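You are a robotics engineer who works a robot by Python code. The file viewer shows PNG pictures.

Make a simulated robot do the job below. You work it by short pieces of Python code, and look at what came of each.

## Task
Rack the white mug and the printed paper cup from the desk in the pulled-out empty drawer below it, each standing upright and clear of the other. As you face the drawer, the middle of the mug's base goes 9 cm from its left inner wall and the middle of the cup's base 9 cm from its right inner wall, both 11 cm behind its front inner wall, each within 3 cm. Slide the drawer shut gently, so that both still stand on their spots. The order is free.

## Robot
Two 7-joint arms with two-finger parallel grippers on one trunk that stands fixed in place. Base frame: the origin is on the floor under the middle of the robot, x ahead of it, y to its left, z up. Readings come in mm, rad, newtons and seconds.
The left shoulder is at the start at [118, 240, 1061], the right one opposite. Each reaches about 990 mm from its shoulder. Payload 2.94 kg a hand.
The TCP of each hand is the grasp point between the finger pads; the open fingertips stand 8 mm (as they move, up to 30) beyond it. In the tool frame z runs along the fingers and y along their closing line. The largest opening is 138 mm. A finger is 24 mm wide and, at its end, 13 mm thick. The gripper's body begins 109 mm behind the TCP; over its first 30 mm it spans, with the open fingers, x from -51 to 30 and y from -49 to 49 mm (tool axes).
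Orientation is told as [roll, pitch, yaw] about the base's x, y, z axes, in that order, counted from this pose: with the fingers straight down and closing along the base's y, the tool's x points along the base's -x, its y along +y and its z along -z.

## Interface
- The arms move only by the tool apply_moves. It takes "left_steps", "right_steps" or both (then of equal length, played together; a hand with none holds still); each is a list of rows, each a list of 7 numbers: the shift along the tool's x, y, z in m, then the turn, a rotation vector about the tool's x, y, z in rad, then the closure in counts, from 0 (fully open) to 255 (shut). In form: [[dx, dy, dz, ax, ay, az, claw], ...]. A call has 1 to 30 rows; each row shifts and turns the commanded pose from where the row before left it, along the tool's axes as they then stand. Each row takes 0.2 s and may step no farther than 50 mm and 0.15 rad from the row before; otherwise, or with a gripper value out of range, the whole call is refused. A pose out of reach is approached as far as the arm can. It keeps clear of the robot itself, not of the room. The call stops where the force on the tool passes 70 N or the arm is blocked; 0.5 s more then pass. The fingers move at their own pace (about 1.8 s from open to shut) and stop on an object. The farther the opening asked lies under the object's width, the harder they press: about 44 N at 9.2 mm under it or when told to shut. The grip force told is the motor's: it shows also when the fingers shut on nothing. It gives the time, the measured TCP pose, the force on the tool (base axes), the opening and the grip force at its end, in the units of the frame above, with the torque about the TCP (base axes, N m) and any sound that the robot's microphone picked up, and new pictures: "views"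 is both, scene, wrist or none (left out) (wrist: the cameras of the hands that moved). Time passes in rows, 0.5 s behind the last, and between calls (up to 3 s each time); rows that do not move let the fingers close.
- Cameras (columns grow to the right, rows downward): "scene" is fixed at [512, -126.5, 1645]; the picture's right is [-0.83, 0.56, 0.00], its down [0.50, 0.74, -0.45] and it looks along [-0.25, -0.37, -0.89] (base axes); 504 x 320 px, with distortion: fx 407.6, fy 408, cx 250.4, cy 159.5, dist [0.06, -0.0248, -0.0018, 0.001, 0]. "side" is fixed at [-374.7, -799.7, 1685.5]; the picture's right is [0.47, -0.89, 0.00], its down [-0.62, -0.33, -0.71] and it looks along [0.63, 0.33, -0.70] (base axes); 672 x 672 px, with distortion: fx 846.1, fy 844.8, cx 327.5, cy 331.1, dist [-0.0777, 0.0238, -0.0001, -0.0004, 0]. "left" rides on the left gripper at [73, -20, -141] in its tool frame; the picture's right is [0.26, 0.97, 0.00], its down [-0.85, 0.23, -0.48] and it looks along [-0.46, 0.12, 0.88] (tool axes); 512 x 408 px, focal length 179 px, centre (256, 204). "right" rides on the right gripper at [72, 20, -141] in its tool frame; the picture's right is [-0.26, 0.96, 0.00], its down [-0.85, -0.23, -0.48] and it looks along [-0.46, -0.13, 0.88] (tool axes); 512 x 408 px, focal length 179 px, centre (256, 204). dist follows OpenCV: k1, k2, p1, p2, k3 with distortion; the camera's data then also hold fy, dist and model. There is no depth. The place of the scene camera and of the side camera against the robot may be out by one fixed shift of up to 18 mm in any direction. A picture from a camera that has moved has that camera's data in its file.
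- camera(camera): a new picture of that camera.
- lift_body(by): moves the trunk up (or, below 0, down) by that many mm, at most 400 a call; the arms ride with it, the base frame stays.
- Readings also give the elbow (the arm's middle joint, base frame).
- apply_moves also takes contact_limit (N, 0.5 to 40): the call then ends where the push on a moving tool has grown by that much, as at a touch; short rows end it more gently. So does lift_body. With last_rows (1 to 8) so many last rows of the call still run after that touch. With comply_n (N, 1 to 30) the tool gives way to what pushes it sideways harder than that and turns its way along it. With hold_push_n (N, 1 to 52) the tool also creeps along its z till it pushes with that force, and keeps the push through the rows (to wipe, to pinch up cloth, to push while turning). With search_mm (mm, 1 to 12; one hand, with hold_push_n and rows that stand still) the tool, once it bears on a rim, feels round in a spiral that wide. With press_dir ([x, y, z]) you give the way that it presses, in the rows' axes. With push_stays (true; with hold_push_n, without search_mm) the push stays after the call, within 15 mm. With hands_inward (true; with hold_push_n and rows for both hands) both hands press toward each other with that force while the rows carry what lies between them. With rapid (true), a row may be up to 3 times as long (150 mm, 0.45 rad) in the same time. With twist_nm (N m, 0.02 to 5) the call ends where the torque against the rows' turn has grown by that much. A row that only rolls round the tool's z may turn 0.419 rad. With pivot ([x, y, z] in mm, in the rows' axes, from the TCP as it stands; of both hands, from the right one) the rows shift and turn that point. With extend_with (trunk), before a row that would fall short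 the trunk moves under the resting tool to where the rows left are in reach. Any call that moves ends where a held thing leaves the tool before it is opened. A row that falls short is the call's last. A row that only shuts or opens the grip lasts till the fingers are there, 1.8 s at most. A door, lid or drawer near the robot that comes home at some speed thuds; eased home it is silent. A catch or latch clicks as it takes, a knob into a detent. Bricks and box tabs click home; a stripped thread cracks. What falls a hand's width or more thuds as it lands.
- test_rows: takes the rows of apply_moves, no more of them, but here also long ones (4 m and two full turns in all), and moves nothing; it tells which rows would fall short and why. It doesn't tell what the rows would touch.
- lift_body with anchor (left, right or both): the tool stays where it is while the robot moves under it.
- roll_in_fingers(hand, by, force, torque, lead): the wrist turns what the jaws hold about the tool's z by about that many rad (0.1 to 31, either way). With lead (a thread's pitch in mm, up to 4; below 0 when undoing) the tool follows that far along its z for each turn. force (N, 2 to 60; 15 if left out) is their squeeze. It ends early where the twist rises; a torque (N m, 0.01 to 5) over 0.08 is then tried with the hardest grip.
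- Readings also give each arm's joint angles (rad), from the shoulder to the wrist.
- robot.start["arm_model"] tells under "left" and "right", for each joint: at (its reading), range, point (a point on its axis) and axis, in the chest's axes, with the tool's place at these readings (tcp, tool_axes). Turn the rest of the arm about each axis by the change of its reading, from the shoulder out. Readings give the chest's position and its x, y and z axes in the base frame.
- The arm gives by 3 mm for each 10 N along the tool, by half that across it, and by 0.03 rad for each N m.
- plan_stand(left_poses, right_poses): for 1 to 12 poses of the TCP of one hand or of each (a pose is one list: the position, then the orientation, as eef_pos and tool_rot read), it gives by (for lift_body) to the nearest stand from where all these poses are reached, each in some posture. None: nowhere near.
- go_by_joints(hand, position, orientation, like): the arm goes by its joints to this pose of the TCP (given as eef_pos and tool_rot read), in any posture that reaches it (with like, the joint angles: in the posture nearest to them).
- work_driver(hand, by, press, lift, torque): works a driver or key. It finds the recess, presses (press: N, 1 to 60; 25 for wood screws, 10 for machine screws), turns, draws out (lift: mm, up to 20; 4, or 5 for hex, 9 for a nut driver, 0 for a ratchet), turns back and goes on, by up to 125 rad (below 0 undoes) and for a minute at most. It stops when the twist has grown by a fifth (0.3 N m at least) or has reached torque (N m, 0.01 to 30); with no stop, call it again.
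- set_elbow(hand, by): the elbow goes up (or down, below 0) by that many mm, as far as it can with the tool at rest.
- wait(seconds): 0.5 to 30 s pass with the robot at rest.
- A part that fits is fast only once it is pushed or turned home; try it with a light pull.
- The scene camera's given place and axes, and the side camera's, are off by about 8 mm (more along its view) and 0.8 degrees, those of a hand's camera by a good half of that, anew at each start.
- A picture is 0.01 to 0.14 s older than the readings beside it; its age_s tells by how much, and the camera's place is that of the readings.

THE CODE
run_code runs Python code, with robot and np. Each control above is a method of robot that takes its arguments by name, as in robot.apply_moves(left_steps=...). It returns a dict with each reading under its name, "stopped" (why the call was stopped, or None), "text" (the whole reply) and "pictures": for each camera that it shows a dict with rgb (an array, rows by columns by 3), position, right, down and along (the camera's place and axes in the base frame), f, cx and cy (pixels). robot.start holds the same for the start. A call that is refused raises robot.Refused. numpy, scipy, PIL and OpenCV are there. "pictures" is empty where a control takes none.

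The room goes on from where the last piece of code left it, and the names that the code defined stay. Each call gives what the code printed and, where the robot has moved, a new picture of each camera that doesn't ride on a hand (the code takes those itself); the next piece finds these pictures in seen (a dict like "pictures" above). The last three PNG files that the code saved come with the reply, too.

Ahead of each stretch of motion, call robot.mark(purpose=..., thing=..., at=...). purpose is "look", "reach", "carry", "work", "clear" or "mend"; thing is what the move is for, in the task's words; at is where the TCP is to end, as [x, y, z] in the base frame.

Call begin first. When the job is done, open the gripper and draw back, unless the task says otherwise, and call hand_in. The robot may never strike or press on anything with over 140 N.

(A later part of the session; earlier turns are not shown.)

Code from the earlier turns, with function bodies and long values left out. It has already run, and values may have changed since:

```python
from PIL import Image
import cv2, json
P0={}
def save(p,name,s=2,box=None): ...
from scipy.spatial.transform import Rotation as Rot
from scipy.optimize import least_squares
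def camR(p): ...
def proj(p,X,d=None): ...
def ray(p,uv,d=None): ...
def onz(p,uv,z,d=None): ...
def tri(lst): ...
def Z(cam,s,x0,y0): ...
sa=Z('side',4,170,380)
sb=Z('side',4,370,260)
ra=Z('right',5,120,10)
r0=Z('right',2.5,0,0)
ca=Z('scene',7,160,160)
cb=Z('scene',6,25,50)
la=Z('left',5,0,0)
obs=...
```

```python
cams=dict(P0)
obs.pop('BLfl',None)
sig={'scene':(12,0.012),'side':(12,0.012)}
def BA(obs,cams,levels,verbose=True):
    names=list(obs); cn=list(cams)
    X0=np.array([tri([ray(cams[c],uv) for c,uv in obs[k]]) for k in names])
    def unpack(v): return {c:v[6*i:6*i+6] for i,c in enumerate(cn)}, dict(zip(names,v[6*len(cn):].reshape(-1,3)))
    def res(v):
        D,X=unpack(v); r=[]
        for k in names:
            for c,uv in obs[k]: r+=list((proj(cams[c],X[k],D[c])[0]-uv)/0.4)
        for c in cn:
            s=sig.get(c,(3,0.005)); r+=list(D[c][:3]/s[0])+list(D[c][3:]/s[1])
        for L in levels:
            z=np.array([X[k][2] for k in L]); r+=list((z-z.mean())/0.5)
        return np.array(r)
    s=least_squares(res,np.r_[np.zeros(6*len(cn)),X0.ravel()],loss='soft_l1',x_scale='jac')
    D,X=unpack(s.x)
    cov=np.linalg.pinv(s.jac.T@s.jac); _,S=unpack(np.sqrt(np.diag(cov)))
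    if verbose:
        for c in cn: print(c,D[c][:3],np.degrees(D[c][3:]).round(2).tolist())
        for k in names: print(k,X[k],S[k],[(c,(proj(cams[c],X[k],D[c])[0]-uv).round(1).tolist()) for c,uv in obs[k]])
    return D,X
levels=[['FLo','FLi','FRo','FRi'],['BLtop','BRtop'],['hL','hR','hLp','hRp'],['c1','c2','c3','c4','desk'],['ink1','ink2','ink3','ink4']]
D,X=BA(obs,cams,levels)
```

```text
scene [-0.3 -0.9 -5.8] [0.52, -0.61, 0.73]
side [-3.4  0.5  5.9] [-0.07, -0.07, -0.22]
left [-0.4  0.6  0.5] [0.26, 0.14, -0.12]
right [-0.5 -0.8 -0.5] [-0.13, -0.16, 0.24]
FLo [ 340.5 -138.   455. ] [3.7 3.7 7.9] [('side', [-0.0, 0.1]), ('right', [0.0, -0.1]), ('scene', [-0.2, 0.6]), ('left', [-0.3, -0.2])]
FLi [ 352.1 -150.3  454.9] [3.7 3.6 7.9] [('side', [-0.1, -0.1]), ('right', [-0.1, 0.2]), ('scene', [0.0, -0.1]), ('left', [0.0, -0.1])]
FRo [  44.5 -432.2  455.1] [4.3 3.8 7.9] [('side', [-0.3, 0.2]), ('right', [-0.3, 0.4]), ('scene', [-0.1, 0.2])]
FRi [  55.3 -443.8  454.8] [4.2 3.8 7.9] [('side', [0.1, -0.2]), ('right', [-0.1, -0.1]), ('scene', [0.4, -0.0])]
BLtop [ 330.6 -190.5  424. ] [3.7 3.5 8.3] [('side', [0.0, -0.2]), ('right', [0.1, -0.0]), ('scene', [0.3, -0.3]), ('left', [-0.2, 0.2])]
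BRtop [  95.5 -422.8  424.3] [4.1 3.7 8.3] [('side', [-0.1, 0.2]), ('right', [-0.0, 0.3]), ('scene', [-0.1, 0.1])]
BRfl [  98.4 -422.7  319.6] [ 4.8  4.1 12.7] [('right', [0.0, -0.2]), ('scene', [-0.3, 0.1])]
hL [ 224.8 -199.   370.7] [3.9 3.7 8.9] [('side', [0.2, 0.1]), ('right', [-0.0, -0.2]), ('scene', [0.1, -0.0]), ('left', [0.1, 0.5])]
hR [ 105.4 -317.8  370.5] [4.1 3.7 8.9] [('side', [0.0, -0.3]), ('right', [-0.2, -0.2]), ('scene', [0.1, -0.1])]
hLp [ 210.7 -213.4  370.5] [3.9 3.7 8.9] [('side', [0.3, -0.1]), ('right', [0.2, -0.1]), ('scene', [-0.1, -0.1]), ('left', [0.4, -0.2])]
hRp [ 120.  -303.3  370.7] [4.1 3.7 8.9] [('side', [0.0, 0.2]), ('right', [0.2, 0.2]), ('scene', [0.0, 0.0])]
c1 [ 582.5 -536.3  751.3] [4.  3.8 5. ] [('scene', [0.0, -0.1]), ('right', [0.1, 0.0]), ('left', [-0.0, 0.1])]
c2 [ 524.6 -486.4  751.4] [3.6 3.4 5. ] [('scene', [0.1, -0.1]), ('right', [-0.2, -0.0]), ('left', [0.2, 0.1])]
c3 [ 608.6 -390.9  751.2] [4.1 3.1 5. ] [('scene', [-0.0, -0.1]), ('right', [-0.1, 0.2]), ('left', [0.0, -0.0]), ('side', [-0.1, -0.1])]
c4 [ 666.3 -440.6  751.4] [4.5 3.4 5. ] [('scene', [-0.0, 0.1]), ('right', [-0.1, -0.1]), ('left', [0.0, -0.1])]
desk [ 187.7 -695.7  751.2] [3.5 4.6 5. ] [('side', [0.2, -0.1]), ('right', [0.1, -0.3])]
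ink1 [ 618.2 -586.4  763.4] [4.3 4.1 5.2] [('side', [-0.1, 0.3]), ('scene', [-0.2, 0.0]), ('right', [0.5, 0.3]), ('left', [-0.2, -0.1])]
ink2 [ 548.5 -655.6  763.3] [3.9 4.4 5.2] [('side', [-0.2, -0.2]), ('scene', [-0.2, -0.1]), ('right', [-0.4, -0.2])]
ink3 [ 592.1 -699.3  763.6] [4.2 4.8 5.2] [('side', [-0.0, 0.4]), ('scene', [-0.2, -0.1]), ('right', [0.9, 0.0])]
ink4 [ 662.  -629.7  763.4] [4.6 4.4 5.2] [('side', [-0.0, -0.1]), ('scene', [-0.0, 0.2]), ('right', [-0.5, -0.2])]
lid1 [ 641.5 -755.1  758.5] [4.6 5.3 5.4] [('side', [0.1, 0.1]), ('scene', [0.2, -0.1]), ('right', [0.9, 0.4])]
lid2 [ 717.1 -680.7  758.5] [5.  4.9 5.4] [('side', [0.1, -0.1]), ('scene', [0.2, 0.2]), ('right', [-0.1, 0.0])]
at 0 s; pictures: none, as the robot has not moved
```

```python
def circ(c,r,n=360):
    t=np.linspace(0,2*np.pi,n); return np.c_[c[0]+r*np.cos(t),c[1]+r*np.sin(t),np.full(n,c[2])]
def fitc(pts,x0,fixz=None):
    def res(v):
        z=v[2] if fixz is None else fixz
        r=[]
        for c,uv in pts:
            Pp=onz(cams[c],uv,z,D.get(c))[0]
            dist=np.linalg.norm(Pp-cams[c]['position'])
            r.append((np.hypot(*(Pp[:2]-v[:2]))-v[3])*cams[c]['f']/dist)
        return r
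    s=least_squares(res,x0); return s.x,np.round(s.fun,1)
mugp=[sb(168,275),sb(383,278),sb(272,202),sb(280,350),sb(200,326),sb(352,226),ra(509,995),ra(686,997),ra(600,920),ra(600,1073),cb(718,695),cb(930,680),cb(830,593),cb(815,779)]
cupp=[sb(296,580),sb(574,600),sb(420,482),sb(450,696),ra(95,770),ra(190,676),ra(348,820),ra(250,911),cb(858,315),cb(970,402),cb(1088,320),cb(900,237)]
mug,e=fitc(mugp,[450,-520,850,40]);print(mug,e)
cup,e=fitc(cupp,[330,-630,860,45]);print(cup,e)
from PIL import ImageDraw
def overlay(p,d,curves,name,s,box):
    im=Image.fromarray(np.asarray(p['rgb']).astype(np.uint8)).crop(box); im=im.resize((int(im.width*s),int(im.height*s)),Image.BICUBIC)
    dr=ImageDraw.Draw(im)
    for cv,col in curves:
        uv=(proj(p,cv,d)-box[:2])*s
        for a in uv: dr.ellipse([a[0]-1,a[1]-1,a[0]+1,a[1]+1],fill=col)
    im.save(name)
cur=[(circ(mug[:3],mug[3],60),'red'),(circ([mug[0],mug[1],751],mug[3]+2,60),'lime'),(circ(cup[:3],cup[3],60),'red'),(circ([cup[0],cup[1],751],31,60),'lime')]
overlay(cams['side'],D['side'],cur,'o1.png',6,(390,295,530,490))
overlay(cams['right'],D['right'],cur,'o2.png',8,(130,130,270,235))
overlay(cams['scene'],D['scene'],cur,'o3.png',8,(130,80,220,205))
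# drawer floor: vertical under the top corners
for nm,k,(c,uv) in [('L','BLtop',ra(1003,476)),('R','BRtop',ra(664,226)),('R','BRtop',ca(957,313))]:
    zs=np.arange(280,380,0.5); e=[np.linalg.norm(proj(cams[c],[X[k][0],X[k][1],z],D[c])[0]-uv) for z in zs]; print(nm,c,zs[np.argmin(e)],min(e))
Lv=(X['FLo']-X['FRo']);Lv[2]=0;Lv/=np.linalg.norm(Lv); Iv=np.array([Lv[1],-Lv[0],0]); print(np.degrees(np.arctan2(Iv[1],Iv[0])))
O=(X['BLtop']+X['BRtop'])/2;O[2]=0
def loc(Pp): Pp=np.atleast_2d(Pp)-O; return np.c_[Pp@Iv,Pp@Lv,Pp[:,2]]
for c,uv in [sa(207,503),sa(965,312)]:
    C,Dd=ray(cams[c],uv,D[c]); t=(165.2-(C-O)@Lv)/(Dd[0]@Lv); print('floor',loc(C+t*Dd[0]))
for c,uv in [sa(915,180),sa(1240,770),ra(797,838),ra(453,635),la(735,607),la(350,112)]: print('walltop',c,loc(onz(cams[c],uv,424,D[c])))
for c,uv in [sb(388,1180),sb(5,372),cb(897,1375),cb(1165,400),la(135,0),la(835,850)]: print('deskedge',c,loc(onz(cams[c],uv,751,D[c])))
print({k:loc(X[k])[0] for k in ['FLo','FLi','FRo','hL','hR']})
```

```text
[ 449.5 -541.1  846.1   37.8] [ 0.2 -0.1 -0.4 -0.5  0.4  0.5  0.4 -0.2  0.3 -0.1  0.3 -0.2 -0.4 -0.1]
[ 325.5 -644.   862.8   44.1] [-0.4 -0.   0.2 -0.1  0.5  0.3  0.1 -0.4  0.3  0.4  0.  -0.5]
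L right 318.5 0.23158444585052987
R right 302.5 0.13103027217203497
R scene 315.0 0.22781880226113088
-45.169418693635734
floor [[  7.2 165.2 313.9]]
floor [[393.9 165.2 310.7]]
walltop side [[361.3 168.4 424. ]]
walltop side [[ 379.3 -164.6  424. ]]
walltop right [[330.4 162.8 424. ]]
walltop right [[ 326.8 -169.2  424. ]]
walltop left [[386.5 166.4 424. ]]
walltop left [[ 384.8 -165.8  424. ]]
deskedge side [[ 257.9 -292.3  751. ]]
deskedge side [[259.5  70.9 751. ]]
deskedge scene [[258.7 218.5 751. ]]
deskedge scene [[ 259.3 -197.1  751. ]]
deskedge left [[256.7 -14.  751. ]]
deskedge left [[259.5 347.2 751. ]]
{'FLo': array([-29.8, 209.2, 455. ]), 'FLi': array([-12.9, 208.8, 454.9]), 'FRo': array([ -29.8, -208.1,  455.1]), 'hL': array([-68.1,  84.2, 370.7]), 'hR': array([-68. , -84.3, 370.5])}
at 0 s; pictures: o1.png, o2.png, o3.png
```

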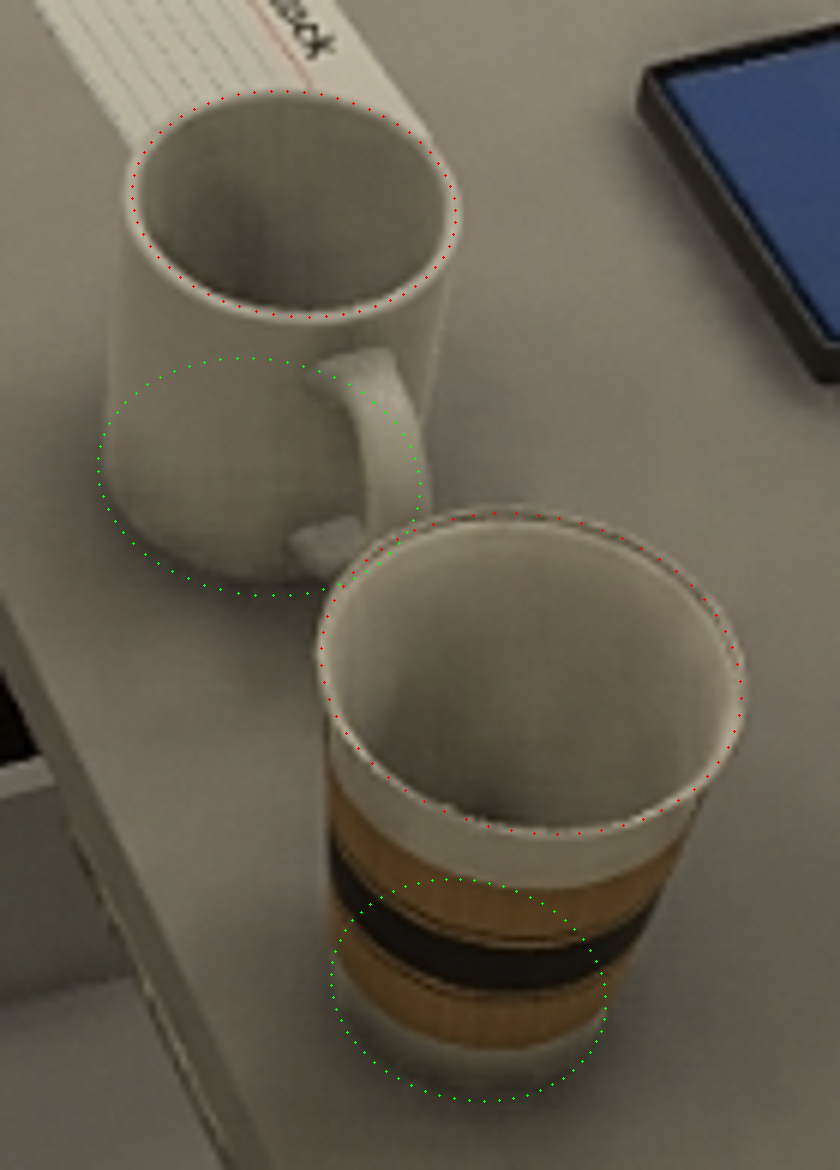

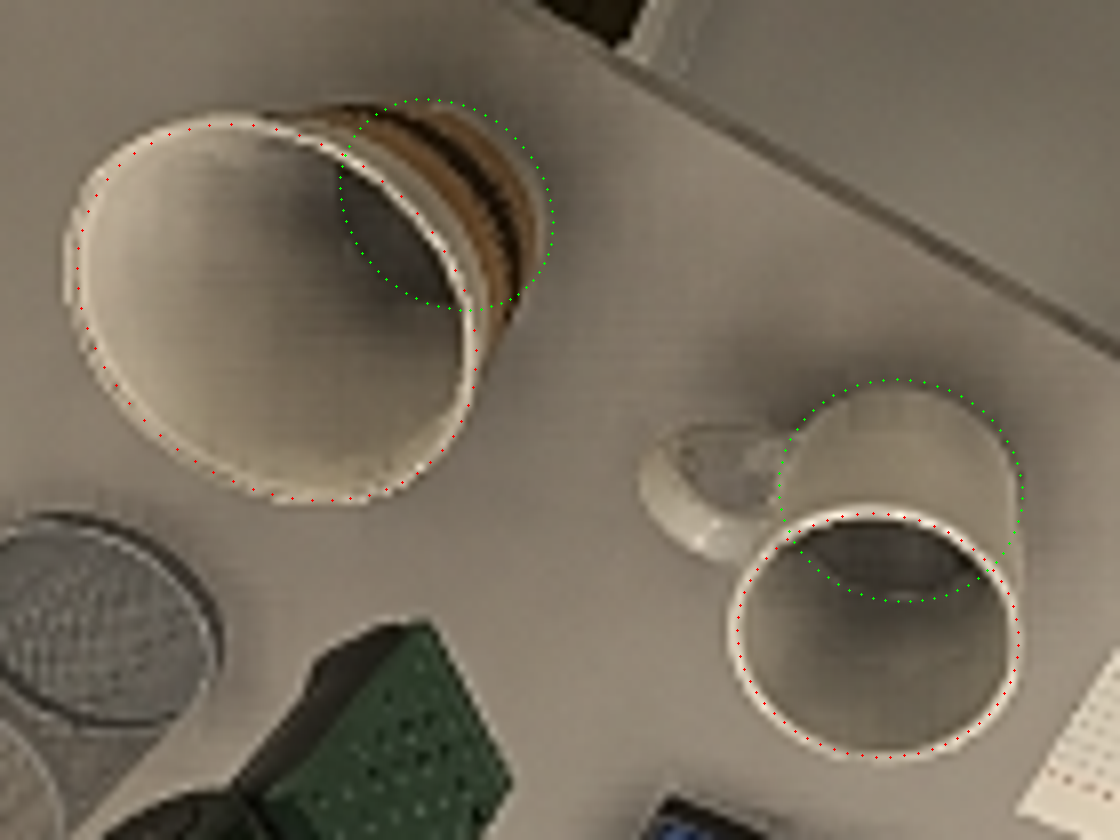

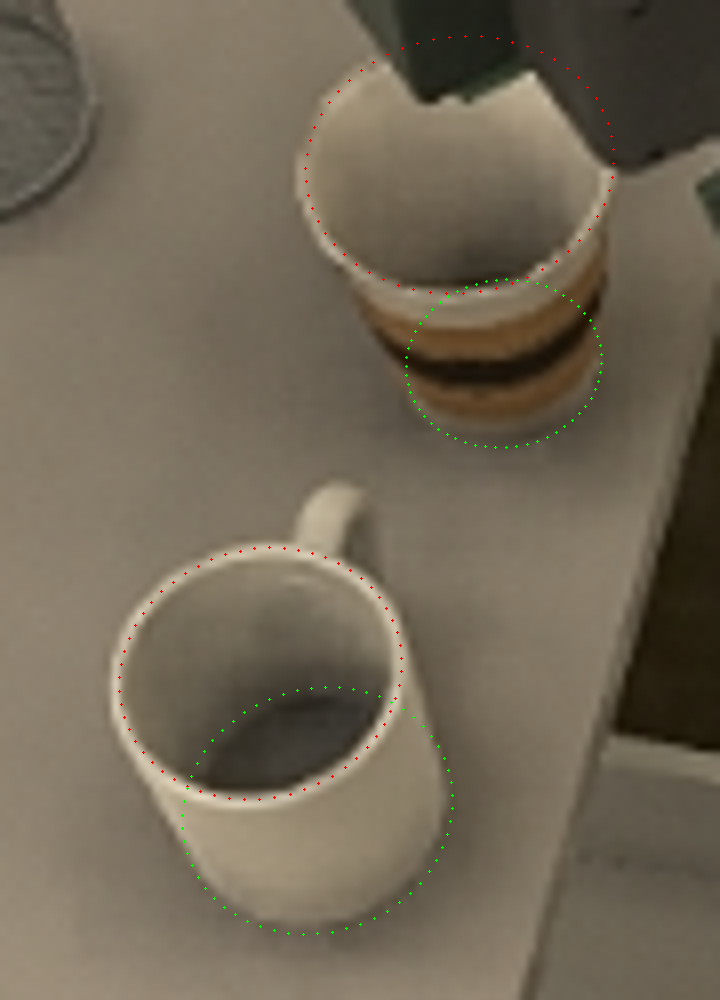

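```python
R0=np.diag([-1.,1,-1])
def Rtool(rpy): return Rot.from_euler('xyz',rpy).as_matrix()@R0
def rpy_of(R): return Rot.from_matrix(R@R0.T).as_euler('xyz')
st=robot.start
Tp=np.array(st['right_eef_pos']);TR=Rtool(st['right_tool_rot'])
def onplane(c,uv,P,n,dd=True):
    C,Dd=ray(cams[c],uv,D.get(c) if dd else None); t=((np.array(P)-C)@n)/(Dd[0]@n); return C+t*Dd[0]
for nm,(c,uv) in dict(tip1=r0(848,424),tip2=r0(850,487),d1=r0(905,458),d2=r0(900,533),m1=r0(917,474),m2=r0(913,540),m3=r0(1020,545),m4=r0(1005,630)).items():
    print(nm,(onplane(c,uv,Tp+69*TR[:,1],TR[:,1])-Tp)@TR)
for nm,(c,uv) in dict(tip1=r0(458,520),tip2=r0(485,568),d1=r0(408,578),d2=r0(450,628),m3=r0(325,680),m4=r0(390,740)).items():
    print(nm,(onplane(c,uv,Tp-69*TR[:,1],TR[:,1])-Tp)@TR)
for nm,(c,uv) in dict(k1=r0(1113,533),k1o=r0(1180,548),k2=r0(960,451),k2o=r0(999,457)).items():
    print(nm,(onplane(c,uv,Tp+13*TR[:,0],TR[:,0])-Tp)@TR)
# handle of mug
h=tri([ray(cams[c],uv,D[c]) for c,uv in [sb(318,378),ra(520,945),cb(868,590)]]);print('handle top',h,np.degrees(np.arctan2(*(h[:2]-mug[:2])[::-1])))
for c,uv in [sb(348,460),ra(452,905),cb(886,545)]:
    h=onz(cams[c],uv,800,D[c])[0];print(c,h,np.hypot(*(h[:2]-mug[:2])),np.degrees(np.arctan2(*(h[:2]-mug[:2])[::-1])))
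# side cabinet
s3=Z('scene',3,0,0)
print('cab foot',onz(cams['scene'],s3(772,400)[1],0,D['scene']),onz(cams['right'],r0(402,156)[1],0,D['right']),onz(cams['scene'],s3(1095,449)[1],0,D['scene']))
print(loc(onz(cams['scene'],s3(772,400)[1],0,D['scene'])),loc(onz(cams['scene'],s3(1095,449)[1],0,D['scene'])))
f=onz(cams['scene'],s3(772,400)[1],0,D['scene'])[0]
print('cab top',onplane(*s3(870,80),f,Lv),onplane(*s3(1500,170),f,Lv))
# upper handle
for c,uv,l in [(*la(388,148),-84),(*la(627,452),84)]: print('up handle',loc(onplane(c,uv,O+l*Lv,Lv)))
for c,uv in [sa(1285,822),sa(1320,812),sa(1218,1030),sa(1250,1020)]: print('fronts',loc(onplane(c,uv,O-208.5*Lv,Lv)))
mugspot=O+110*Iv+(165.2-90)*Lv; cupspot=O+110*Iv-(165.2-90)*Lv
print(mugspot,cupspot,loc([0,0,0]),loc(mug[:3]),loc(cup[:3]))
q=np.pi/4
poses=[[449.5,-541,835,0,0,q],[mugspot[0],mugspot[1],397,0,0,q/2],[325.5,-644,860,0,0,q],[cupspot[0],cupspot[1],420,0,0,q],[449.5,-541,950,0,0,q]]
print(robot.plan_stand(right_poses=poses))
```

```text
tip1 [16.8 69.  -8. ]
tip2 [-5.4 69.  -7.1]
d1 [ 19.   69.  -40.9]
d2 [ -3.6  69.  -38.9]
m1 [ 17.1  69.  -46.2]
m2 [ -1.8  69.  -45.2]
m3 [ 18.   69.  -77.2]
m4 [ -1.5  69.  -76.8]
tip1 [ 10. -69.   8.]
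tip2 [-13.7 -69.    9.1]
d1 [ 12.2 -69.  -31. ]
d2 [-12.2 -69.  -26.9]
m3 [ 13.5 -69.  -69.8]
m4 [-12.  -69.  -67.2]
k1 [ 13.   87.3 -73.3]
k1o [ 13.   91.6 -79.7]
k2 [ 13.   86.4 -33. ]
k2o [ 13.   90.9 -40.1]
handle top [ 418.1 -569.7  837.4] -137.69220053645793
side [ 420. -585.  800.] 52.890037124228215 -123.86773354642708
right [ 407.6 -603.   800. ] 74.77822707744265 -124.08211217036443
scene [ 397.3 -605.2  800. ] 82.70646278408397 -129.15707872853656
cab foot [[ -58.9 -876.2    0. ]] [[ -59.7 -883.9    0. ]] [[-420.4 -535.2    0. ]]
[[ 212.2 -594.5    0. ]] [[-284.5 -610.4    0. ]]
cab top [-116.1 -818.7  691.2] [-552.7 -379.5  698. ]
up handle [[330.2 -84.  520.7]]
up handle [[331.6  84.  515.5]]
fronts [[ 373.8 -208.5  460.6]]
fronts [[ 389.2 -208.5  460. ]]
fronts [[ 369.9 -208.5  277.8]]
fronts [[ 385.1 -208.5  277.6]]
[ 344.  -331.6    0. ] [ 237.3 -437.7    0. ] [[-367.7   65.1    0. ]] [[333.    2.3 846.1]] [[ 318.5 -158.1  862.8]]
{'stopped': None, 'text': 'by: 0.0', 'by': 0.0, 'pictures': {}}
at 0 s; pictures: scene, side
```

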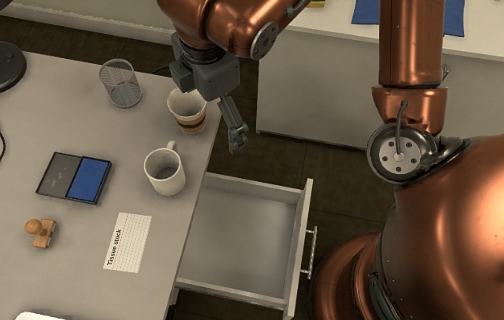

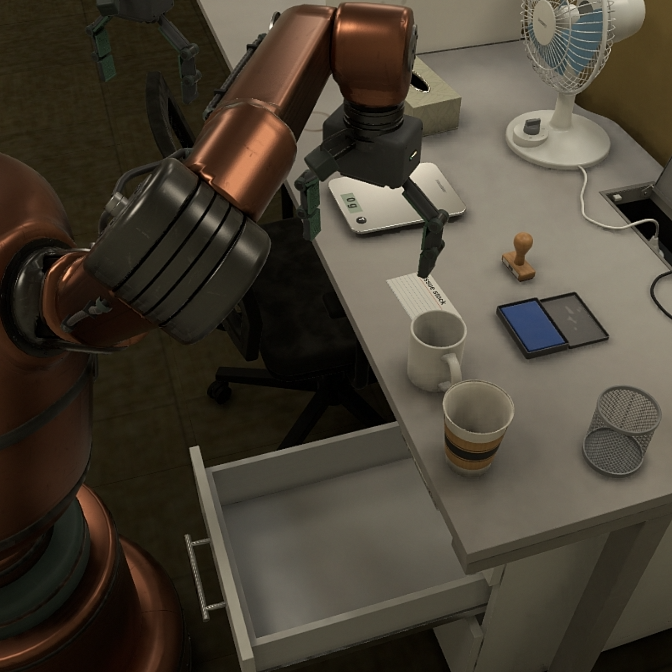

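```python
from scipy.spatial.transform import Slerp
def RY(deg): return Rtool([0,0,np.radians(deg)])
def cnt(gap): return float(np.clip(255*(1-gap/138),0,255))
last=robot.start
def pose(): return np.array(last['right_eef_pos'],float),Rtool(last['right_tool_rot'])
def rounded(pts,rad):
    pts=[np.array(p,float) for p in pts]; out=[pts[0]]
    rads=rad if hasattr(rad,'__len__') else [rad]*(len(pts)-2)
    for i in range(1,len(pts)-1):
        a,b,c=pts[i-1],pts[i],pts[i+1]; la_,lc=np.linalg.norm(a-b),np.linalg.norm(c-b)
        ra_=min(rads[i-1],la_*(1 if i==1 else .5)); rc=min(rads[i-1],lc*(1 if i==len(pts)-2 else .5))
        p0=b+(a-b)/la_*ra_; p2=b+(c-b)/lc*rc
        for t in np.linspace(0,1,25): out.append((1-t)**2*p0+2*t*(1-t)*b+t*t*p2)
    out.append(pts[-1]); out=np.array(out)
    s=np.r_[0,np.cumsum(np.linalg.norm(np.diff(out,axis=0),axis=1))]
    return out,s
def prof(n,a=0.3,b=0.3):
    t=(np.arange(n*20)+.5)/(n*20)
    v=np.minimum(np.sin(np.pi/2*np.clip(t/a,0,1))**1.5,np.sin(np.pi/2*np.clip((1-t)/b,0,1))**1.5)
    u=np.cumsum(v);u/=u[-1]; return u[19::20]
def sm(x): x=np.clip(x,0,1); return x*x*(3-2*x)
def path(p0,Ra,pts,Rb,g0,g1,n,rad=60,rot=(0,1),grip=(0,1),ab=(0.3,0.3)):
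    out,s=rounded([p0]+list(pts),rad); u=prof(n,*ab)
    Pp=np.c_[[np.interp(u*s[-1],s,out[:,k]) for k in range(3)]].T
    sl=Slerp([0,1],Rot.from_matrix([Ra,Rb]))
    Rs=sl(sm((u-rot[0])/(rot[1]-rot[0]))*0.5+0.5*np.clip((u-rot[0])/(rot[1]-rot[0]),0,1)).as_matrix()
    G=g0+(g1-g0)*np.clip((u-grip[0])/(grip[1]-grip[0]),0,1)
    return list(zip(Pp,Rs,G))
def rows(p0,Ra,seq):
    out=[];p,R=p0,Ra
    for P_,R_,g in seq:
        out.append([float(x) for x in np.r_[R.T@(P_-p)/1000,Rot.from_matrix(R.T@R_).as_rotvec(),round(g)]]); p,R=P_,R_
    return out
def stats(r):
    r=np.array(r); return len(r),round(np.linalg.norm(r[:,:3],axis=1).max()*1000,1),round(np.linalg.norm(r[:,3:6],axis=1).max(),3)
def show(r):
    for k in ['stopped','time_s','right_eef_pos','right_tool_rot','right_wrist_force','right_ft_torque','right_finger_gap','right_finger_force','right_joint angles','right_elbow','chest position']:
        v=r.get(k); print(k,np.round(v,3).tolist() if isinstance(v,(np.ndarray,list,float)) else v)
    print([l for l in r['text'].split('\n') if not l.startswith(('left_','right_','chest','trunk','time'))])
def go(seq,**kw):
    global last
    r=rows(*pose(),seq); print('rows',stats(r))
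    last=robot.apply_moves(right_steps=r,**kw); show(last); return last
def W(i,l,z): return O+i*Iv+l*Lv+np.array([0,0,z])
def Rpush(th,yaw=-45.2):
    return Rot.from_rotvec(-np.radians(th)*Lv).as_matrix()@RY(yaw)
print(Rpush(45)[:,2].round(2).tolist())
p,R=pose()
key=[([449.5,-541,900],RY(50)),([449.5,-541,835],RY(50)),([449.5,-541,870],RY(50)),(W(110,75,870),RY(30)),(W(110,75,397),RY(15)),(W(110,50,900),RY(30)),([325.5,-644,930],RY(45)),([325.5,-644,860],RY(45)),(W(110,-75,890),RY(45)),(W(110,-75,422),RY(45)),(W(110,-75,520),RY(45))]
t=robot.test_rows(right_steps=rows(p,R,[(np.array(a,float),b,50) for a,b in key])); print(t)
for yaw in (-45.2,44.8):
    key2=[(W(110,-75,890),RY(45)),(W(110,-75,422),RY(45)),(W(110,-75,520),RY(45)),(W(-90,-30,520),Rpush(15,yaw)),(W(-70,-30,440),Rpush(20,yaw)),(W(150,-30,440),Rpush(40,yaw)),(W(345,-30,430),Rpush(55,yaw))]
    t=robot.test_rows(right_steps=rows(p,R,[(np.array(a,float),b,50) for a,b in key2])); print(yaw,t)
```

```text
[0.5, -0.5, -0.71]
{'stopped': None, 'text': 'right hand would fall short: row 4, 5, 6, 7, 9, 10, 11 (row 4: joint 2, 4 at its end (1 is at the shoulder); short by 84.0 mm and 0.122 rad; another posture of the arm reaches the last pose; with extend_with the robot looks for a place from which the rows are in reach)', 'right hand would fall short': 'row 4, 5, 6, 7, 9, 10, 11 (row 4: joint 2, 4 at its end (1 is at the shoulder); short by 84.0 mm and 0.122 rad; another posture of the arm reaches the last pose; with extend_with the robot looks for a place from which the rows are in reach)', 'pictures': {}}
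-45.2 {'stopped': None, 'text': 'right hand would fall short: row 1, 2, 3, 4, 5, 6, 7 (row 1: joint 2, 4 at its end (1 is at the shoulder); short by 103.0 mm and 0.419 rad; another posture of the arm reaches the last pose; with extend_with the robot looks for a place from which the rows are in reach)', 'right hand would fall short': 'row 1, 2, 3, 4, 5, 6, 7 (row 1: joint 2, 4 at its end (1 is at the shoulder); short by 103.0 mm and 0.419 rad; another posture of the arm reaches the last pose; with extend_with the robot looks for a place from which the rows are in reach)', 'pictures': {}}
44.8 {'stopped': None, 'text': 'right hand would fall short: row 1, 2, 3, 4, 5, 6, 7 (row 1: joint 2, 4 at its end (1 is at the shoulder); short by 103.0 mm and 0.419 rad; another posture of the arm reaches the last pose; with extend_with the robot looks for a place from which the rows are in reach)', 'right hand would fall short': 'row 1, 2, 3, 4, 5, 6, 7 (row 1: joint 2, 4 at its end (1 is at the shoulder); short by 103.0 mm and 0.419 rad; another posture of the arm reaches the last pose; with extend_with the robot looks for a place from which the rows are in reach)', 'pictures': {}}
at 0 s; pictures: scene, side
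```

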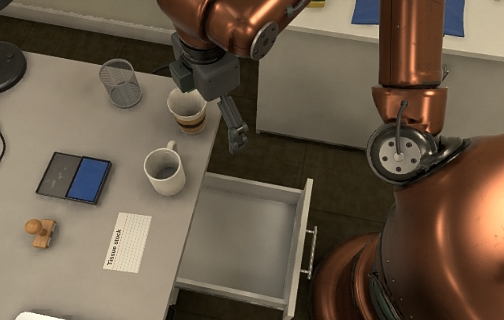

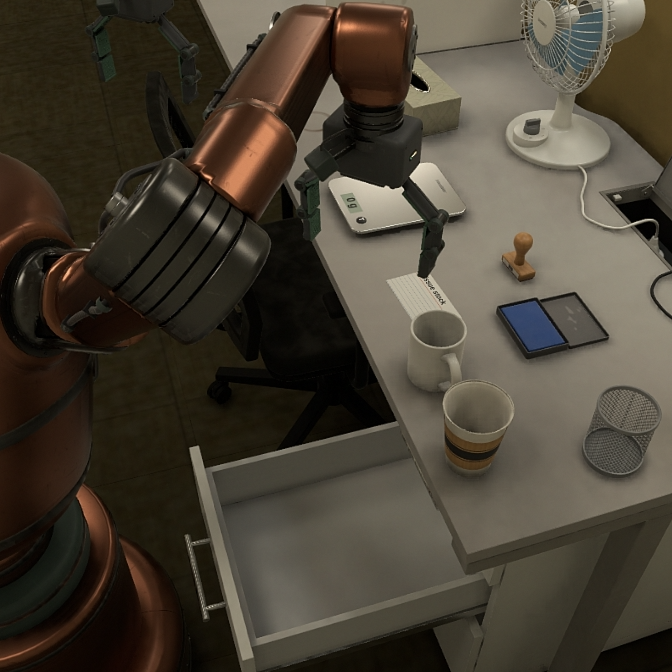

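```python
AM=robot.start['arm_model']['right']
qa=np.array(AM['at']);PT=np.array(AM['point']);AX=np.array(AM['axis']);AX/=np.linalg.norm(AX,axis=1,keepdims=True);RG=np.array(AM['range'])
def fk(q,ch=None):
    if ch is None: ch=(np.array(last['chest position']),np.array(last['chest axes']).T)
    R=ch[1].copy();t=ch[0].copy();pts=[];axs=[]
    for i in range(7):
        pts.append(R@PT[i]+t);axs.append(R@AX[i])
        Ri=Rot.from_rotvec(AX[i]*(q[i]-qa[i])).as_matrix()
        t=t+R@(PT[i]-Ri@PT[i]);R=R@Ri
    return R@np.array(AM['tcp'])+t,R@np.array(AM['tool_axes']).T,np.array(pts),np.array(axs)
print(fk(qa)[2])
def ik(P_,R_,q0,ch=None,it=200,center=0.0):
    q=np.array(q0,float)
    for k in range(it):
        p,R,pts,axs=fk(q,ch)
        e=np.r_[(P_-p)/300,Rot.from_matrix(R_@R.T).as_rotvec()]
        J=np.r_[np.cross(axs,p-pts).T/300,axs.T]
        n=np.linalg.norm(e)
        if n<1e-3 and (center==0 or k>30): break
        if n>.3: e*=.3/n
        w=np.ones(7)
        for _ in range(3):
            Jw=J*w; Ji=Jw.T@np.linalg.inv(Jw@Jw.T+1e-4*np.eye(6)); dq=Ji@e
            if center and k<25:
                x=(q-RG.mean(1))/(np.diff(RG)[:,0]/2); dq+=(np.eye(7)-Ji@Jw)@(-center*x**5*w)
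            bad=((q+dq>RG[:,1])|(q+dq<RG[:,0]))&(w>0)
            if not bad.any():break
            w[bad]=0
        q=np.clip(q+dq,RG[:,0],RG[:,1])
    return q,n
rng=np.random.default_rng(0)
def sols(P_,R_,N=25):
    out=[]
    for i in range(N):
        q,n=ik(np.array(P_,float),R_,rng.uniform(RG[:,0],RG[:,1]),it=60)
        if n<2e-3:
            q,n=ik(np.array(P_,float),R_,q,it=60,center=0.3)
            if n<2e-3 and not any(np.abs(q-o).max()<.3 for o in out): out.append(q)
    for q in out: print('  ',np.round(q,2).tolist(),fk(q)[2][3],'margin',np.minimum(q-RG[:,0],RG[:,1]-q).min().round(2))
for nm,a,b in [('mug',[449.5,-541,835],RY(50)),('edge',W(180,0,860),RY(45)),('mugspot',W(110,75,397),RY(15)),('cup',[325.5,-644,860],RY(45)),('cupedge',W(180,-150,880),RY(45)),('cupspot',W(110,-75,422),RY(45)),('push0',W(-70,-30,440),Rpush(20)),('push1',W(345,-30,430),Rpush(55))]:
    print(nm);sols(a,b)
```

```text
[[  93.4 -174.3 1036.9]
 [ 113.6 -245.2 1042.8]
 [  67.3 -317.2 1115.5]
 [ -12.5 -490.1 1298.4]
 [ 100.8 -478.6 1314.8]
 [ 344.1 -476.6 1298.1]
 [ 344.2 -476.6 1243.1]]
mug
   [2.0, 0.22, 1.96, 1.79, -1.73, -1.46, -2.45] [ 486.6 -197.2 1126.4] margin 0.55
   [-0.42, 1.74, 0.57, 1.72, -1.39, 1.51, 2.39] [ 111.  -616.3 1108.5] margin 0.5
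   [0.68, 2.13, -0.69, 2.16, 1.94, -1.16, -0.48] [ 116.4 -575.7 1220.2] margin 0.36
   [1.25, 2.03, -1.3, 1.8, -1.24, 1.29, 2.33] [ 117.2 -596.3 1177. ] margin 0.53
   [-0.4, 1.68, 0.65, 2.11, 1.72, -1.55, -0.38] [  99.3 -619.5 1092.9] margin 0.4
   [2.03, 0.21, 1.93, 2.18, 1.42, 1.42, 0.33] [ 482.8 -186.7 1139.2] margin 0.33
edge
   [-0.64, 1.56, 0.99, 2.19, -1.4, 1.66, 2.82] [  48.7 -619.5 1080.1] margin 0.18
   [0.85, 2.39, -0.96, 2.28, -1.08, 1.05, 2.56] [  46.3 -532.1 1275.6] margin 0.17
   [1.31, 2.28, -1.27, 2.28, -1.23, 1.26, 2.67] [  35.1 -571.8 1211.1] margin 0.23
mugspot
   [0.96, 1.16, -1.76, 1.8, -2.26, 0.72, -2.18] [ 309.4 -544.6  927.8] margin 0.61
   [-0.15, 0.2, -0.14, 1.96, 0.15, -1.58, -0.1] [  -8.8 -317.8  682.2] margin 0.43
   [0.66, 1.21, -1.62, 2.05, 0.49, -0.88, 1.2] [ 236.  -569.8  895.7] margin 0.46
   [-0.14, 0.31, 0.12, 1.86, -2.8, 1.54, 2.82] [  -3.3 -366.1  693.6] margin 0.06
   [-0.12, 0.53, -0.39, 2.0, 0.34, -1.47, 0.24] [   8.1 -427.8  718.2] margin 0.52
cup
   [0.98, 2.4, -1.39, 1.8, -0.96, 1.1, 1.9] [  23.6 -540.9 1256.6] margin 0.16
   [-0.75, 1.34, 1.13, 2.1, 1.67, -1.78, -0.61] [ -24.  -607.6 1043.7] margin 0.23
   [-0.76, 1.38, 1.1, 1.71, -1.54, 1.76, 2.16] [ -13.8 -610.3 1052.1] margin 0.25
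   [2.09, 0.63, 1.97, 1.77, -1.91, -1.32, -2.65] [ 458.1 -331.9 1194.2] margin 0.35
   [1.4, 2.4, -1.46, 2.15, 1.92, -1.27, -0.76] [ -10.4 -558.  1208.9] margin 0.17
cupedge
   [-0.91, 1.16, 1.34, 2.14, -1.45, 1.85, 2.37] [ -97.1 -577.9 1038.6] margin 0.16
cupspot
   [1.02, -0.35, 2.38, 2.13, 2.78, 1.42, 0.34] [312.8 -99.8 759.4] margin 0.05
   [2.96, 2.48, 2.25, 2.02, 0.41, -0.77, 0.24] [  56.1 -584.6  947. ] margin 0.0
   [-0.44, 0.74, 0.07, 1.91, -2.42, 1.24, 2.4] [ -79.6 -496.7  812.6] margin 0.45
   [0.86, 1.44, -1.87, 1.94, -2.47, 0.53, -2.66] [ 236.2 -596.7  990.1] margin 0.35
   [-0.36, 1.12, -0.53, 2.14, 0.5, -1.01, -0.01] [ -17.2 -574.9  886.4] margin 0.37
   [0.31, 1.48, -1.51, 2.12, 0.26, -0.66, 0.67] [ 142.4 -615.4  970.6] margin 0.39
   [0.9, -0.4, 1.9, 1.97, -0.52, -1.46, -2.36] [289.  -97.3 745. ] margin 0.01
   [-0.39, 0.19, 0.14, 2.1, 0.28, -1.54, -0.92] [ -94.7 -319.1  718.4] margin 0.41
push0
   [1.11, 0.38, -2.46, 2.21, -2.82, 1.61, 0.31] [ 396.2 -309.6  803.8] margin 0.05
   [-0.43, 0.8, -1.07, 2.19, -0.55, -1.35, 2.06] [ -92.9 -489.3  814.6] margin 0.32
push1
   [0.96, -0.33, 2.02, 1.78, 0.43, -0.79, -1.35] [ 311.9 -114.2  751.7] margin 0.07
   [-0.1, -0.08, 0.4, 1.57, -0.66, -0.43, 0.87] [   9.3 -232.2  671.2] margin 0.32
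   [-0.15, 0.83, -0.27, 1.77, 2.74, 0.97, -1.47] [  17.9 -520.1  788.9] margin 0.12
   [-0.23, 0.37, -0.06, 1.54, -0.8, -0.66, 1.59] [ -33.7 -379.7  708.6] margin 0.77
   [-0.18, 0.74, -0.46, 1.55, -0.71, -0.9, 2.0] [  -0.2 -490.2  765.2] margin 0.96
   [0.35, -0.4, 1.42, 1.57, -2.4, 0.47, 1.97] [ 140.7 -124.4  684. ] margin 0.0
at 0 s; pictures: none, as the robot has not moved
```

```python
def track(key,q0,ch,step=30,verbose=False):
    q=np.array(q0,float); p,R,_,_=fk(q,ch); out=[]
    for nm,a,b in key:
        a=np.array(a,float); n=int(max(np.linalg.norm(a-p)/step,Rot.from_matrix(R.T@b).magnitude()/.12))+1
        sl=Slerp([0,1],Rot.from_matrix([R,b])); worst=0;mm=9;jm=0
        for t in np.linspace(0,1,n+1)[1:]:
            q,e=ik(p+(a-p)*t,sl(t).as_matrix(),q,ch,it=35,center=0.03); worst=max(worst,e)
            m=np.minimum(q-RG[:,0],RG[:,1]-q)
            if m.min()<mm: mm=m.min();jm=m.argmin()+1
        p,R=a,b; out.append((nm,round(worst*300),round(mm,2),int(jm)))
        if verbose: print(nm,np.round(q,2).tolist(),fk(q,ch)[2][3])
    return out
key=[('start',[343,-477,1041],RY(0)),('mug',[449.5,-541,835],RY(50)),('edge',W(165,50,865),RY(40)),('mugspot',W(110,75,397),RY(15)),('up',W(150,-100,910),RY(45)),('cup',[325.5,-644,910],RY(45)),('cupedge',W(165,-120,880),RY(45)),('cupspot',W(110,-75,422),RY(45)),('u',W(110,-75,520),RY(45)),('push0',W(-70,-30,440),Rpush(20)),('push1',W(345,-30,430),Rpush(55))]
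c0=np.array(st['chest position']);A0=np.array(st['chest axes']).T
for dz in (0,130,190,250):
    for hyp in ((0,) if dz==0 else (0,1)):
        ch=(c0+[-50*hyp,0,dz],A0 if hyp==0 else np.eye(3))
        print(dz,hyp,[(a,int(b),float(c),d) for a,b,c,d in track(key,qa,ch)])
```

```text
0 0 [('start', 0, 0.1, 2), ('mug', 0, 0.17, 2), ('edge', 34, 0.07, 4), ('mugspot', 174, 0.03, 4), ('up', 197, 0.02, 4), ('cup', 87, 0.01, 2), ('cupedge', 69, 0.01, 2), ('cupspot', 147, 0.06, 4), ('u', 0, 0.12, 4), ('push0', 0, 0.12, 4), ('push1', 0, 0.34, 4)]
130 0 [('start', 0, 0.02, 4), ('mug', 0, 0.03, 4), ('edge', 64, 0.08, 4), ('mugspot', 85, 0.03, 4), ('up', 126, 0.03, 4), ('cup', 41, 0.02, 2), ('cupedge', 66, 0.08, 4), ('cupspot', 112, 0.07, 4), ('u', 0, 0.48, 4), ('push0', 0, 0.48, 4), ('push1', 0, 0.67, 7)]
130 1 [('start', 0, 0.11, 2), ('mug', 0, 0.14, 4), ('edge', 0, 0.06, 4), ('mugspot', 361, 0.04, 1), ('up', 332, 0.03, 4), ('cup', 0, 0.19, 2), ('cupedge', 0, 0.23, 2), ('cupspot', 0, 0.12, 7), ('u', 0, 0.46, 7), ('push0', 49, 0.0, 5), ('push1', 45, 0.0, 2)]
190 0 [('start', 4, 0.0, 4), ('mug', 0, 0.0, 4), ('edge', 42, 0.06, 4), ('mugspot', 33, 0.03, 4), ('up', 0, 0.01, 4), ('cup', 0, 0.03, 2), ('cupedge', 0, 0.14, 2), ('cupspot', 0, 0.16, 4), ('u', 0, 0.66, 4), ('push0', 0, 0.5, 2), ('push1', 0, 0.21, 7)]
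190 1 [('start', 0, 0.06, 4), ('mug', 0, 0.1, 4), ('edge', 0, 0.04, 4), ('mugspot', 0, 0.07, 4), ('up', 11, 0.0, 4), ('cup', 0, 0.04, 4), ('cupedge', 0, 0.03, 4), ('cupspot', 0, 0.05, 4), ('u', 0, 0.73, 4), ('push0', 0, 0.48, 1), ('push1', 0, 0.04, 7)]
250 0 [('start', 7, 0.0, 4), ('mug', 0, 0.0, 4), ('edge', 0, 0.01, 4), ('mugspot', 0, 0.06, 4), ('up', 0, 0.02, 4), ('cup', 0, 0.1, 4), ('cupedge', 0, 0.18, 4), ('cupspot', 0, 0.18, 4), ('u', 0, 0.88, 4), ('push0', 0, 0.33, 2), ('push1', 36, 0.03, 7)]
250 1 [('start', 0, 0.02, 4), ('mug', 0, 0.1, 4), ('edge', 0, 0.12, 4), ('mugspot', 0, 0.17, 4), ('up', 0, 0.01, 4), ('cup', 0, 0.08, 4), ('cupedge', 0, 0.08, 4), ('cupspot', 0, 0.12, 4), ('u', 0, 0.94, 4), ('push0', 0, 0.49, 2), ('push1', 50, 0.0, 7)]
at 0 s; pictures: none, as the robot has not moved
```

```python
robot.mark(purpose="reach",thing="white mug",at=[449.5,-541,835])
p,R=pose()
seq=path(p,R,[[449.5,-541,965],[449.5,-541,905]],RY(50),0,cnt(114),10,rad=90,grip=(0,.6))
print(robot.test_rows(right_steps=rows(p,R,seq))['text'])
r=go(seq,views='wrist')
cams['r1']=r['pictures']['right']
save(cams['r1'],'r1.png',3)
```

```text
every row is in reach
rows (10, np.float64(26.3), np.float64(0.146))
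stopped None
time_s 2.6
right_eef_pos [448.8, -540.1, 905.7]
right_tool_rot [0.0, 0.002, 0.869]
right_wrist_force [-0.3, -0.9, 0.2]
right_ft_torque [0.03, 0.0, 0.0]
right_finger_gap 114.2
right_finger_force 0.1
right_joint angles [1.059, 2.124, -0.848, 2.128, 1.997, -1.396, -0.48]
right_elbow [94.6, -581.8, 1211.7]
chest position [73.6, -1.2, 1041.1]
["right joints allow a turn about the tool's z of: [3.491, -2.443]"]
at 3 s; pictures: scene, side, r1.png
```

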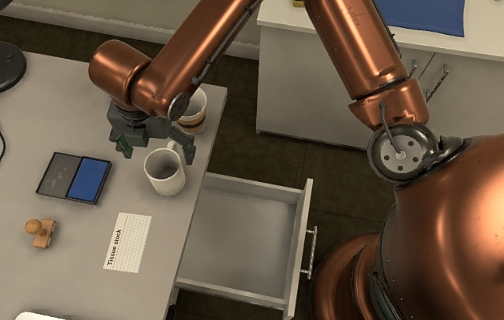

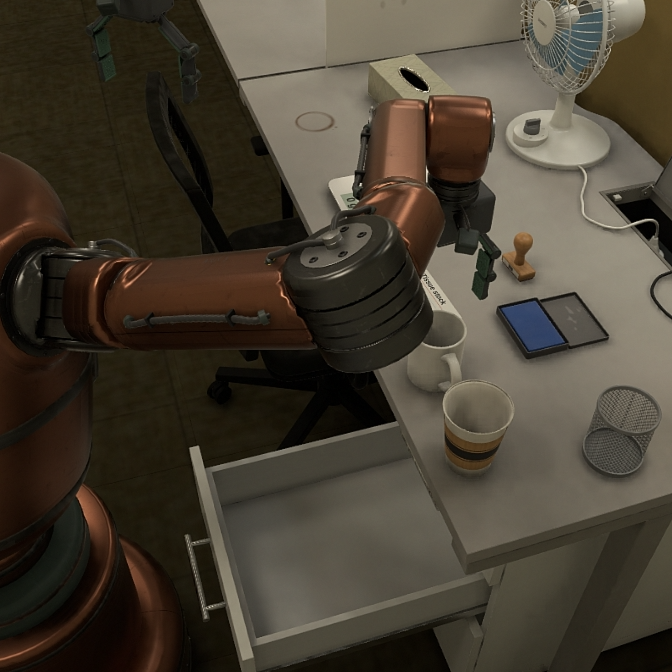

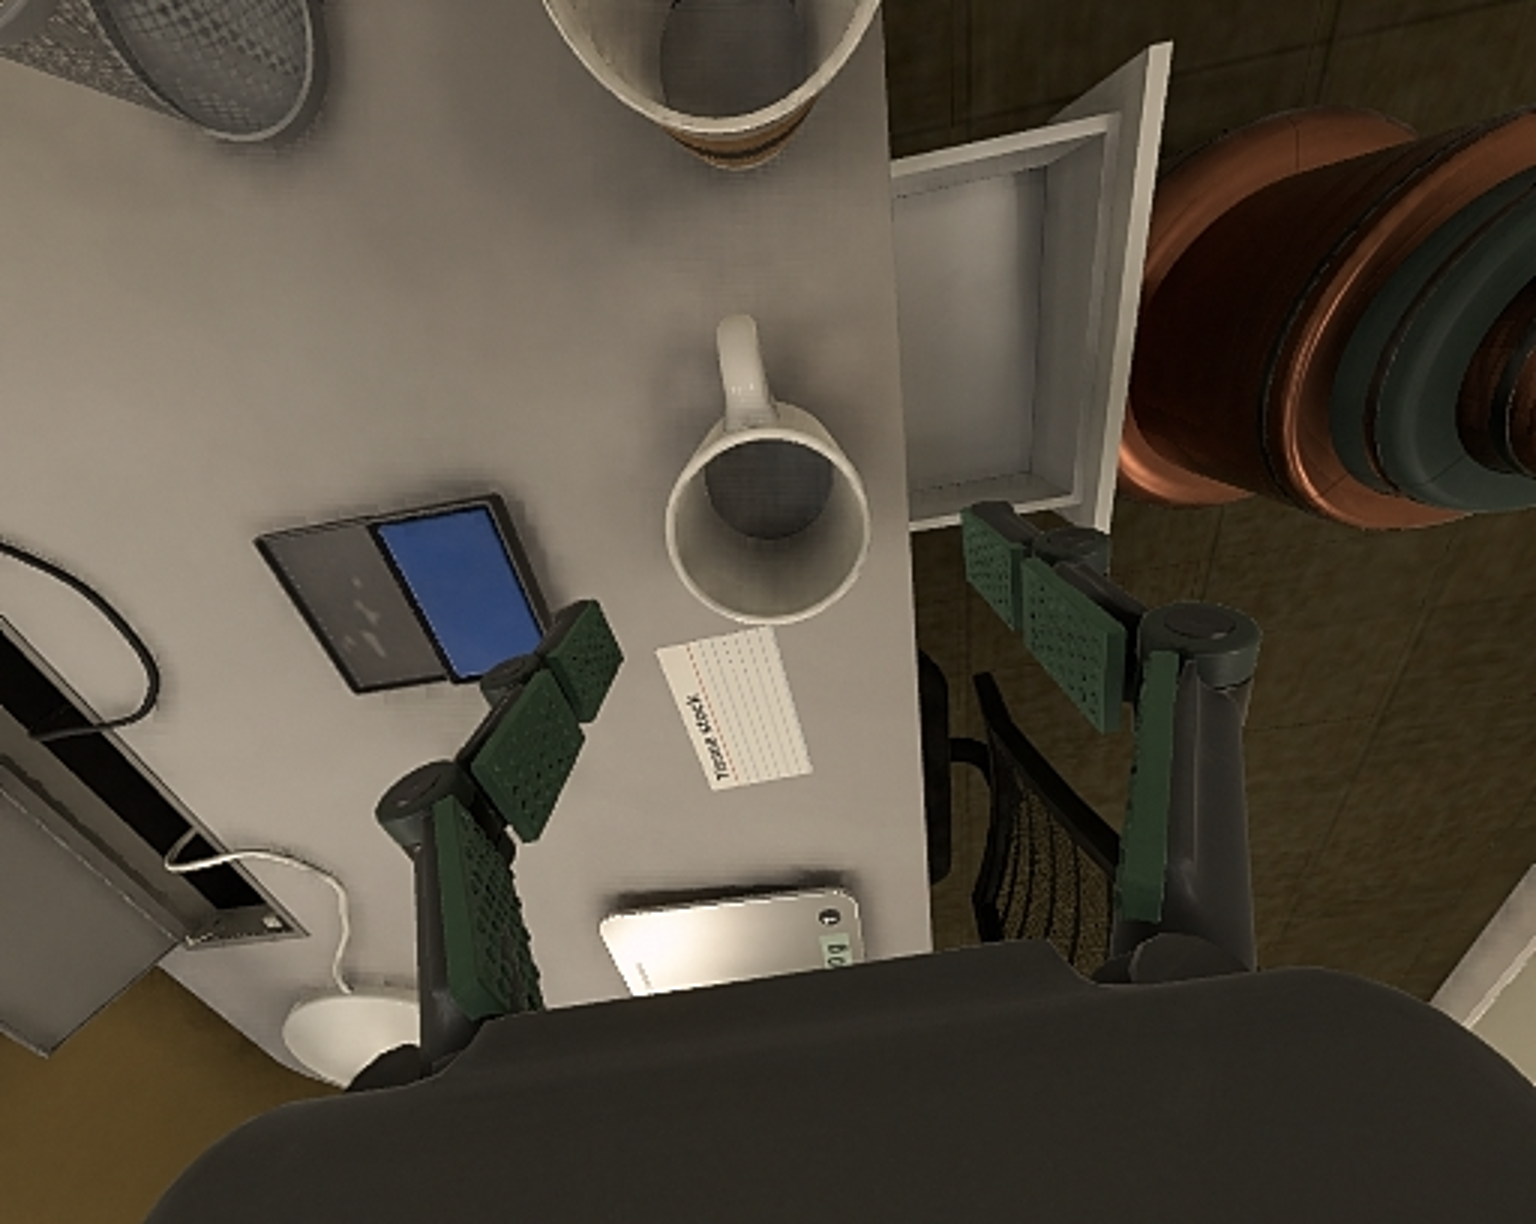

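```python
r1=Z('r1',3,0,0)
add={'FRo':r1(1173,42),'FRi':r1(1150,46),'BRtop':r1(1103,133),'BLtop':r1(1073,496),'BRfl':r1(1046,166),'c1':r1(655,649),'c2':r1(771,627),'c3':r1(813,772),'c4':r1(713,791),
'ink2':r1(486,506),'ink3':r1(381,524),'ink4':r1(456,680),'lid1':r1(257,541),'lid2':r1(357,692)}
for k,v in add.items(): obs[k].append(v)
obs['BLfl']=[ra(1003,476),r1(1033,472)]
TP={'right':(np.array(st['right_eef_pos']),Rtool(st['right_tool_rot'])),'r1':pose()}
# finger tip corners: (cam,uv,sx,sy,gap)
fing=[(*r0(848,424),1,1,138),(*r0(850,487),-1,1,138),(*r0(458,520),1,-1,138),(*r0(485,568),-1,-1,138),
      (*r1(962,511),1,1,114.2),(*r1(967,578),-1,1,114.2),(*r1(595,601),1,-1,114.2),(*r1(624,657),-1,-1,114.2)]
mugp2=mugp+[r1(671,525),r1(866,522),r1(768,433),r1(770,620),r1(700,592),r1(838,592),r1(700,460),r1(836,460)]
cupp2=cupp+[r1(550,2),r1(873,2),r1(720,126),r1(620,88),r1(820,80)]
def grp(c): return 'right' if c[0]=='r' else ('scene' if c.startswith('scene') else ('side' if c.startswith('side') else c))
def BA2():
    names=list(obs); cn=['scene','side','left','right']
    X0=np.array([tri([ray(cams[c],uv,D[grp(c)]) for c,uv in obs[k]]) for k in names])
    rp=[c for c in cams if grp(c)=='right']
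    n0=24+8+4+3*len(rp)
    def unpack(v):
        Dg={c:v[6*i:6*i+6] for i,c in enumerate(cn)}
        Dd={c:Dg[grp(c)].copy() for c in cams}
        for i,c in enumerate(rp): Dd[c][3:]+=v[36+3*i:39+3*i]
        return Dg,Dd,v[24:28],v[28:32],v[32:36],dict(zip(names,v[n0:].reshape(-1,3)))
    def res(v):
        Dg,Dd,m,cu,fz,X=unpack(v); r=[]
        for k in names:
            for c,uv in obs[k]: r+=list((proj(cams[c],X[k],Dd[c])[0]-uv)/0.4)
        for c in cn:
            s=sig.get(c,(3,0.005)); r+=list(Dg[c][:3]/s[0])+list(Dg[c][3:]/s[1])
        r+=list(v[36:n0]/0.0015)
        for L in levels+[['BLfl','BRfl']]:
            z=np.array([X[k][2] for k in L]); r+=list((z-z.mean())/0.5)
        r+=list((X['BLfl']-X['BLtop'])[:2])+list((X['BRfl']-X['BRtop'])[:2])
        for cc,pts in ((m,mugp2),(cu,cupp2)):
            for c,uv in pts:
                Pp=onz(cams[c],uv,cc[2],Dd[c])[0]; r.append((np.hypot(*(Pp[:2]-cc[:2]))-cc[3])*cams[c]['f']/np.linalg.norm(Pp-cams[c]['position'])/0.5)
        for c,uv,sx,sy,g in fing:
            Pp=TP[c][0]+TP[c][1]@np.array([sx*(12+fz[3]),sy*(g/2+fz[2]),fz[0] if g>130 else fz[1]])
            r+=list((proj(cams[c],Pp,Dg['right'])[0]-uv)/1.0)
        r+=[(fz[0]-8)/2,fz[2]/1.5,fz[3]/1]
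        return np.array(r)
    v0=np.r_[np.concatenate([D[c] for c in cn]),mug,cup,8,15,0,0,np.zeros(3*len(rp)),X0.ravel()]
    s=least_squares(res,v0,loss='soft_l1',x_scale='jac',max_nfev=30)
    print('cost',s.cost,len(s.fun),np.round(s.fun[-19:],1))
    return unpack(s.x)
Dg,D,mug,cup,fz,X=BA2()
for c in Dg: print(c,Dg[c][:3],np.degrees(Dg[c][3:]).round(2).tolist())
print(mug,cup,fz)
for k in X: print(k,X[k])
```

```text
cost 51.74999988824756 287 [-0.  -0.9  0.5 -1.6 -0.3 -0.6 -0.7 -0.  -0.7  0.1 -0.   0.3  1.1  0.2  0.4  0.6 -2.   0.2 -0.7]
scene [-0.3 -3.2  2.7] [0.35, -0.46, 0.47]
side [-4.1  1.7 15.2] [-0.12, -0.34, -0.17]
left [-6.4 -2.2  2.2] [0.17, 0.58, -0.13]
right [-2.9  1.   2.3] [-0.24, 0.06, 0.22]
[ 447.8 -545.3  849.5   37.3] [ 324.9 -646.8  866.1   43.4] [ 4.  14.1  0.3 -0.7]
FLo [ 341.4 -148.4  462.6]
FLi [ 352.9 -160.4  462.4]
FRo [  48.  -437.9  462.9]
FRi [  58.9 -449.7  462.4]
BLtop [ 331.7 -199.8  431.7]
BRtop [  99.3 -429.2  431.8]
BRfl [ 100.  -429.7  323.6]
hL [ 227.1 -208.5  379.1]
hR [ 108.9 -325.6  378.9]
hLp [ 213.2 -222.8  379. ]
hRp [ 123.3 -311.3  379.1]
c1 [ 579.2 -541.5  756. ]
c2 [ 522.4 -491.5  756.4]
c3 [ 605.3 -397.4  755.9]
c4 [ 662.3 -446.6  756.2]
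desk [ 189.  -697.7  755.7]
ink1 [ 614.3 -590.9  768.7]
ink2 [ 544.7 -659.6  768.7]
ink3 [ 587.4 -702.7  768.9]
ink4 [ 657.9 -634.   768.9]
lid1 [ 636.8 -758.   764.8]
lid2 [ 711.9 -684.5  764.1]
BLfl [ 331.6 -199.7  323.7]
at 3 s; pictures: none, as the robot has not moved
```

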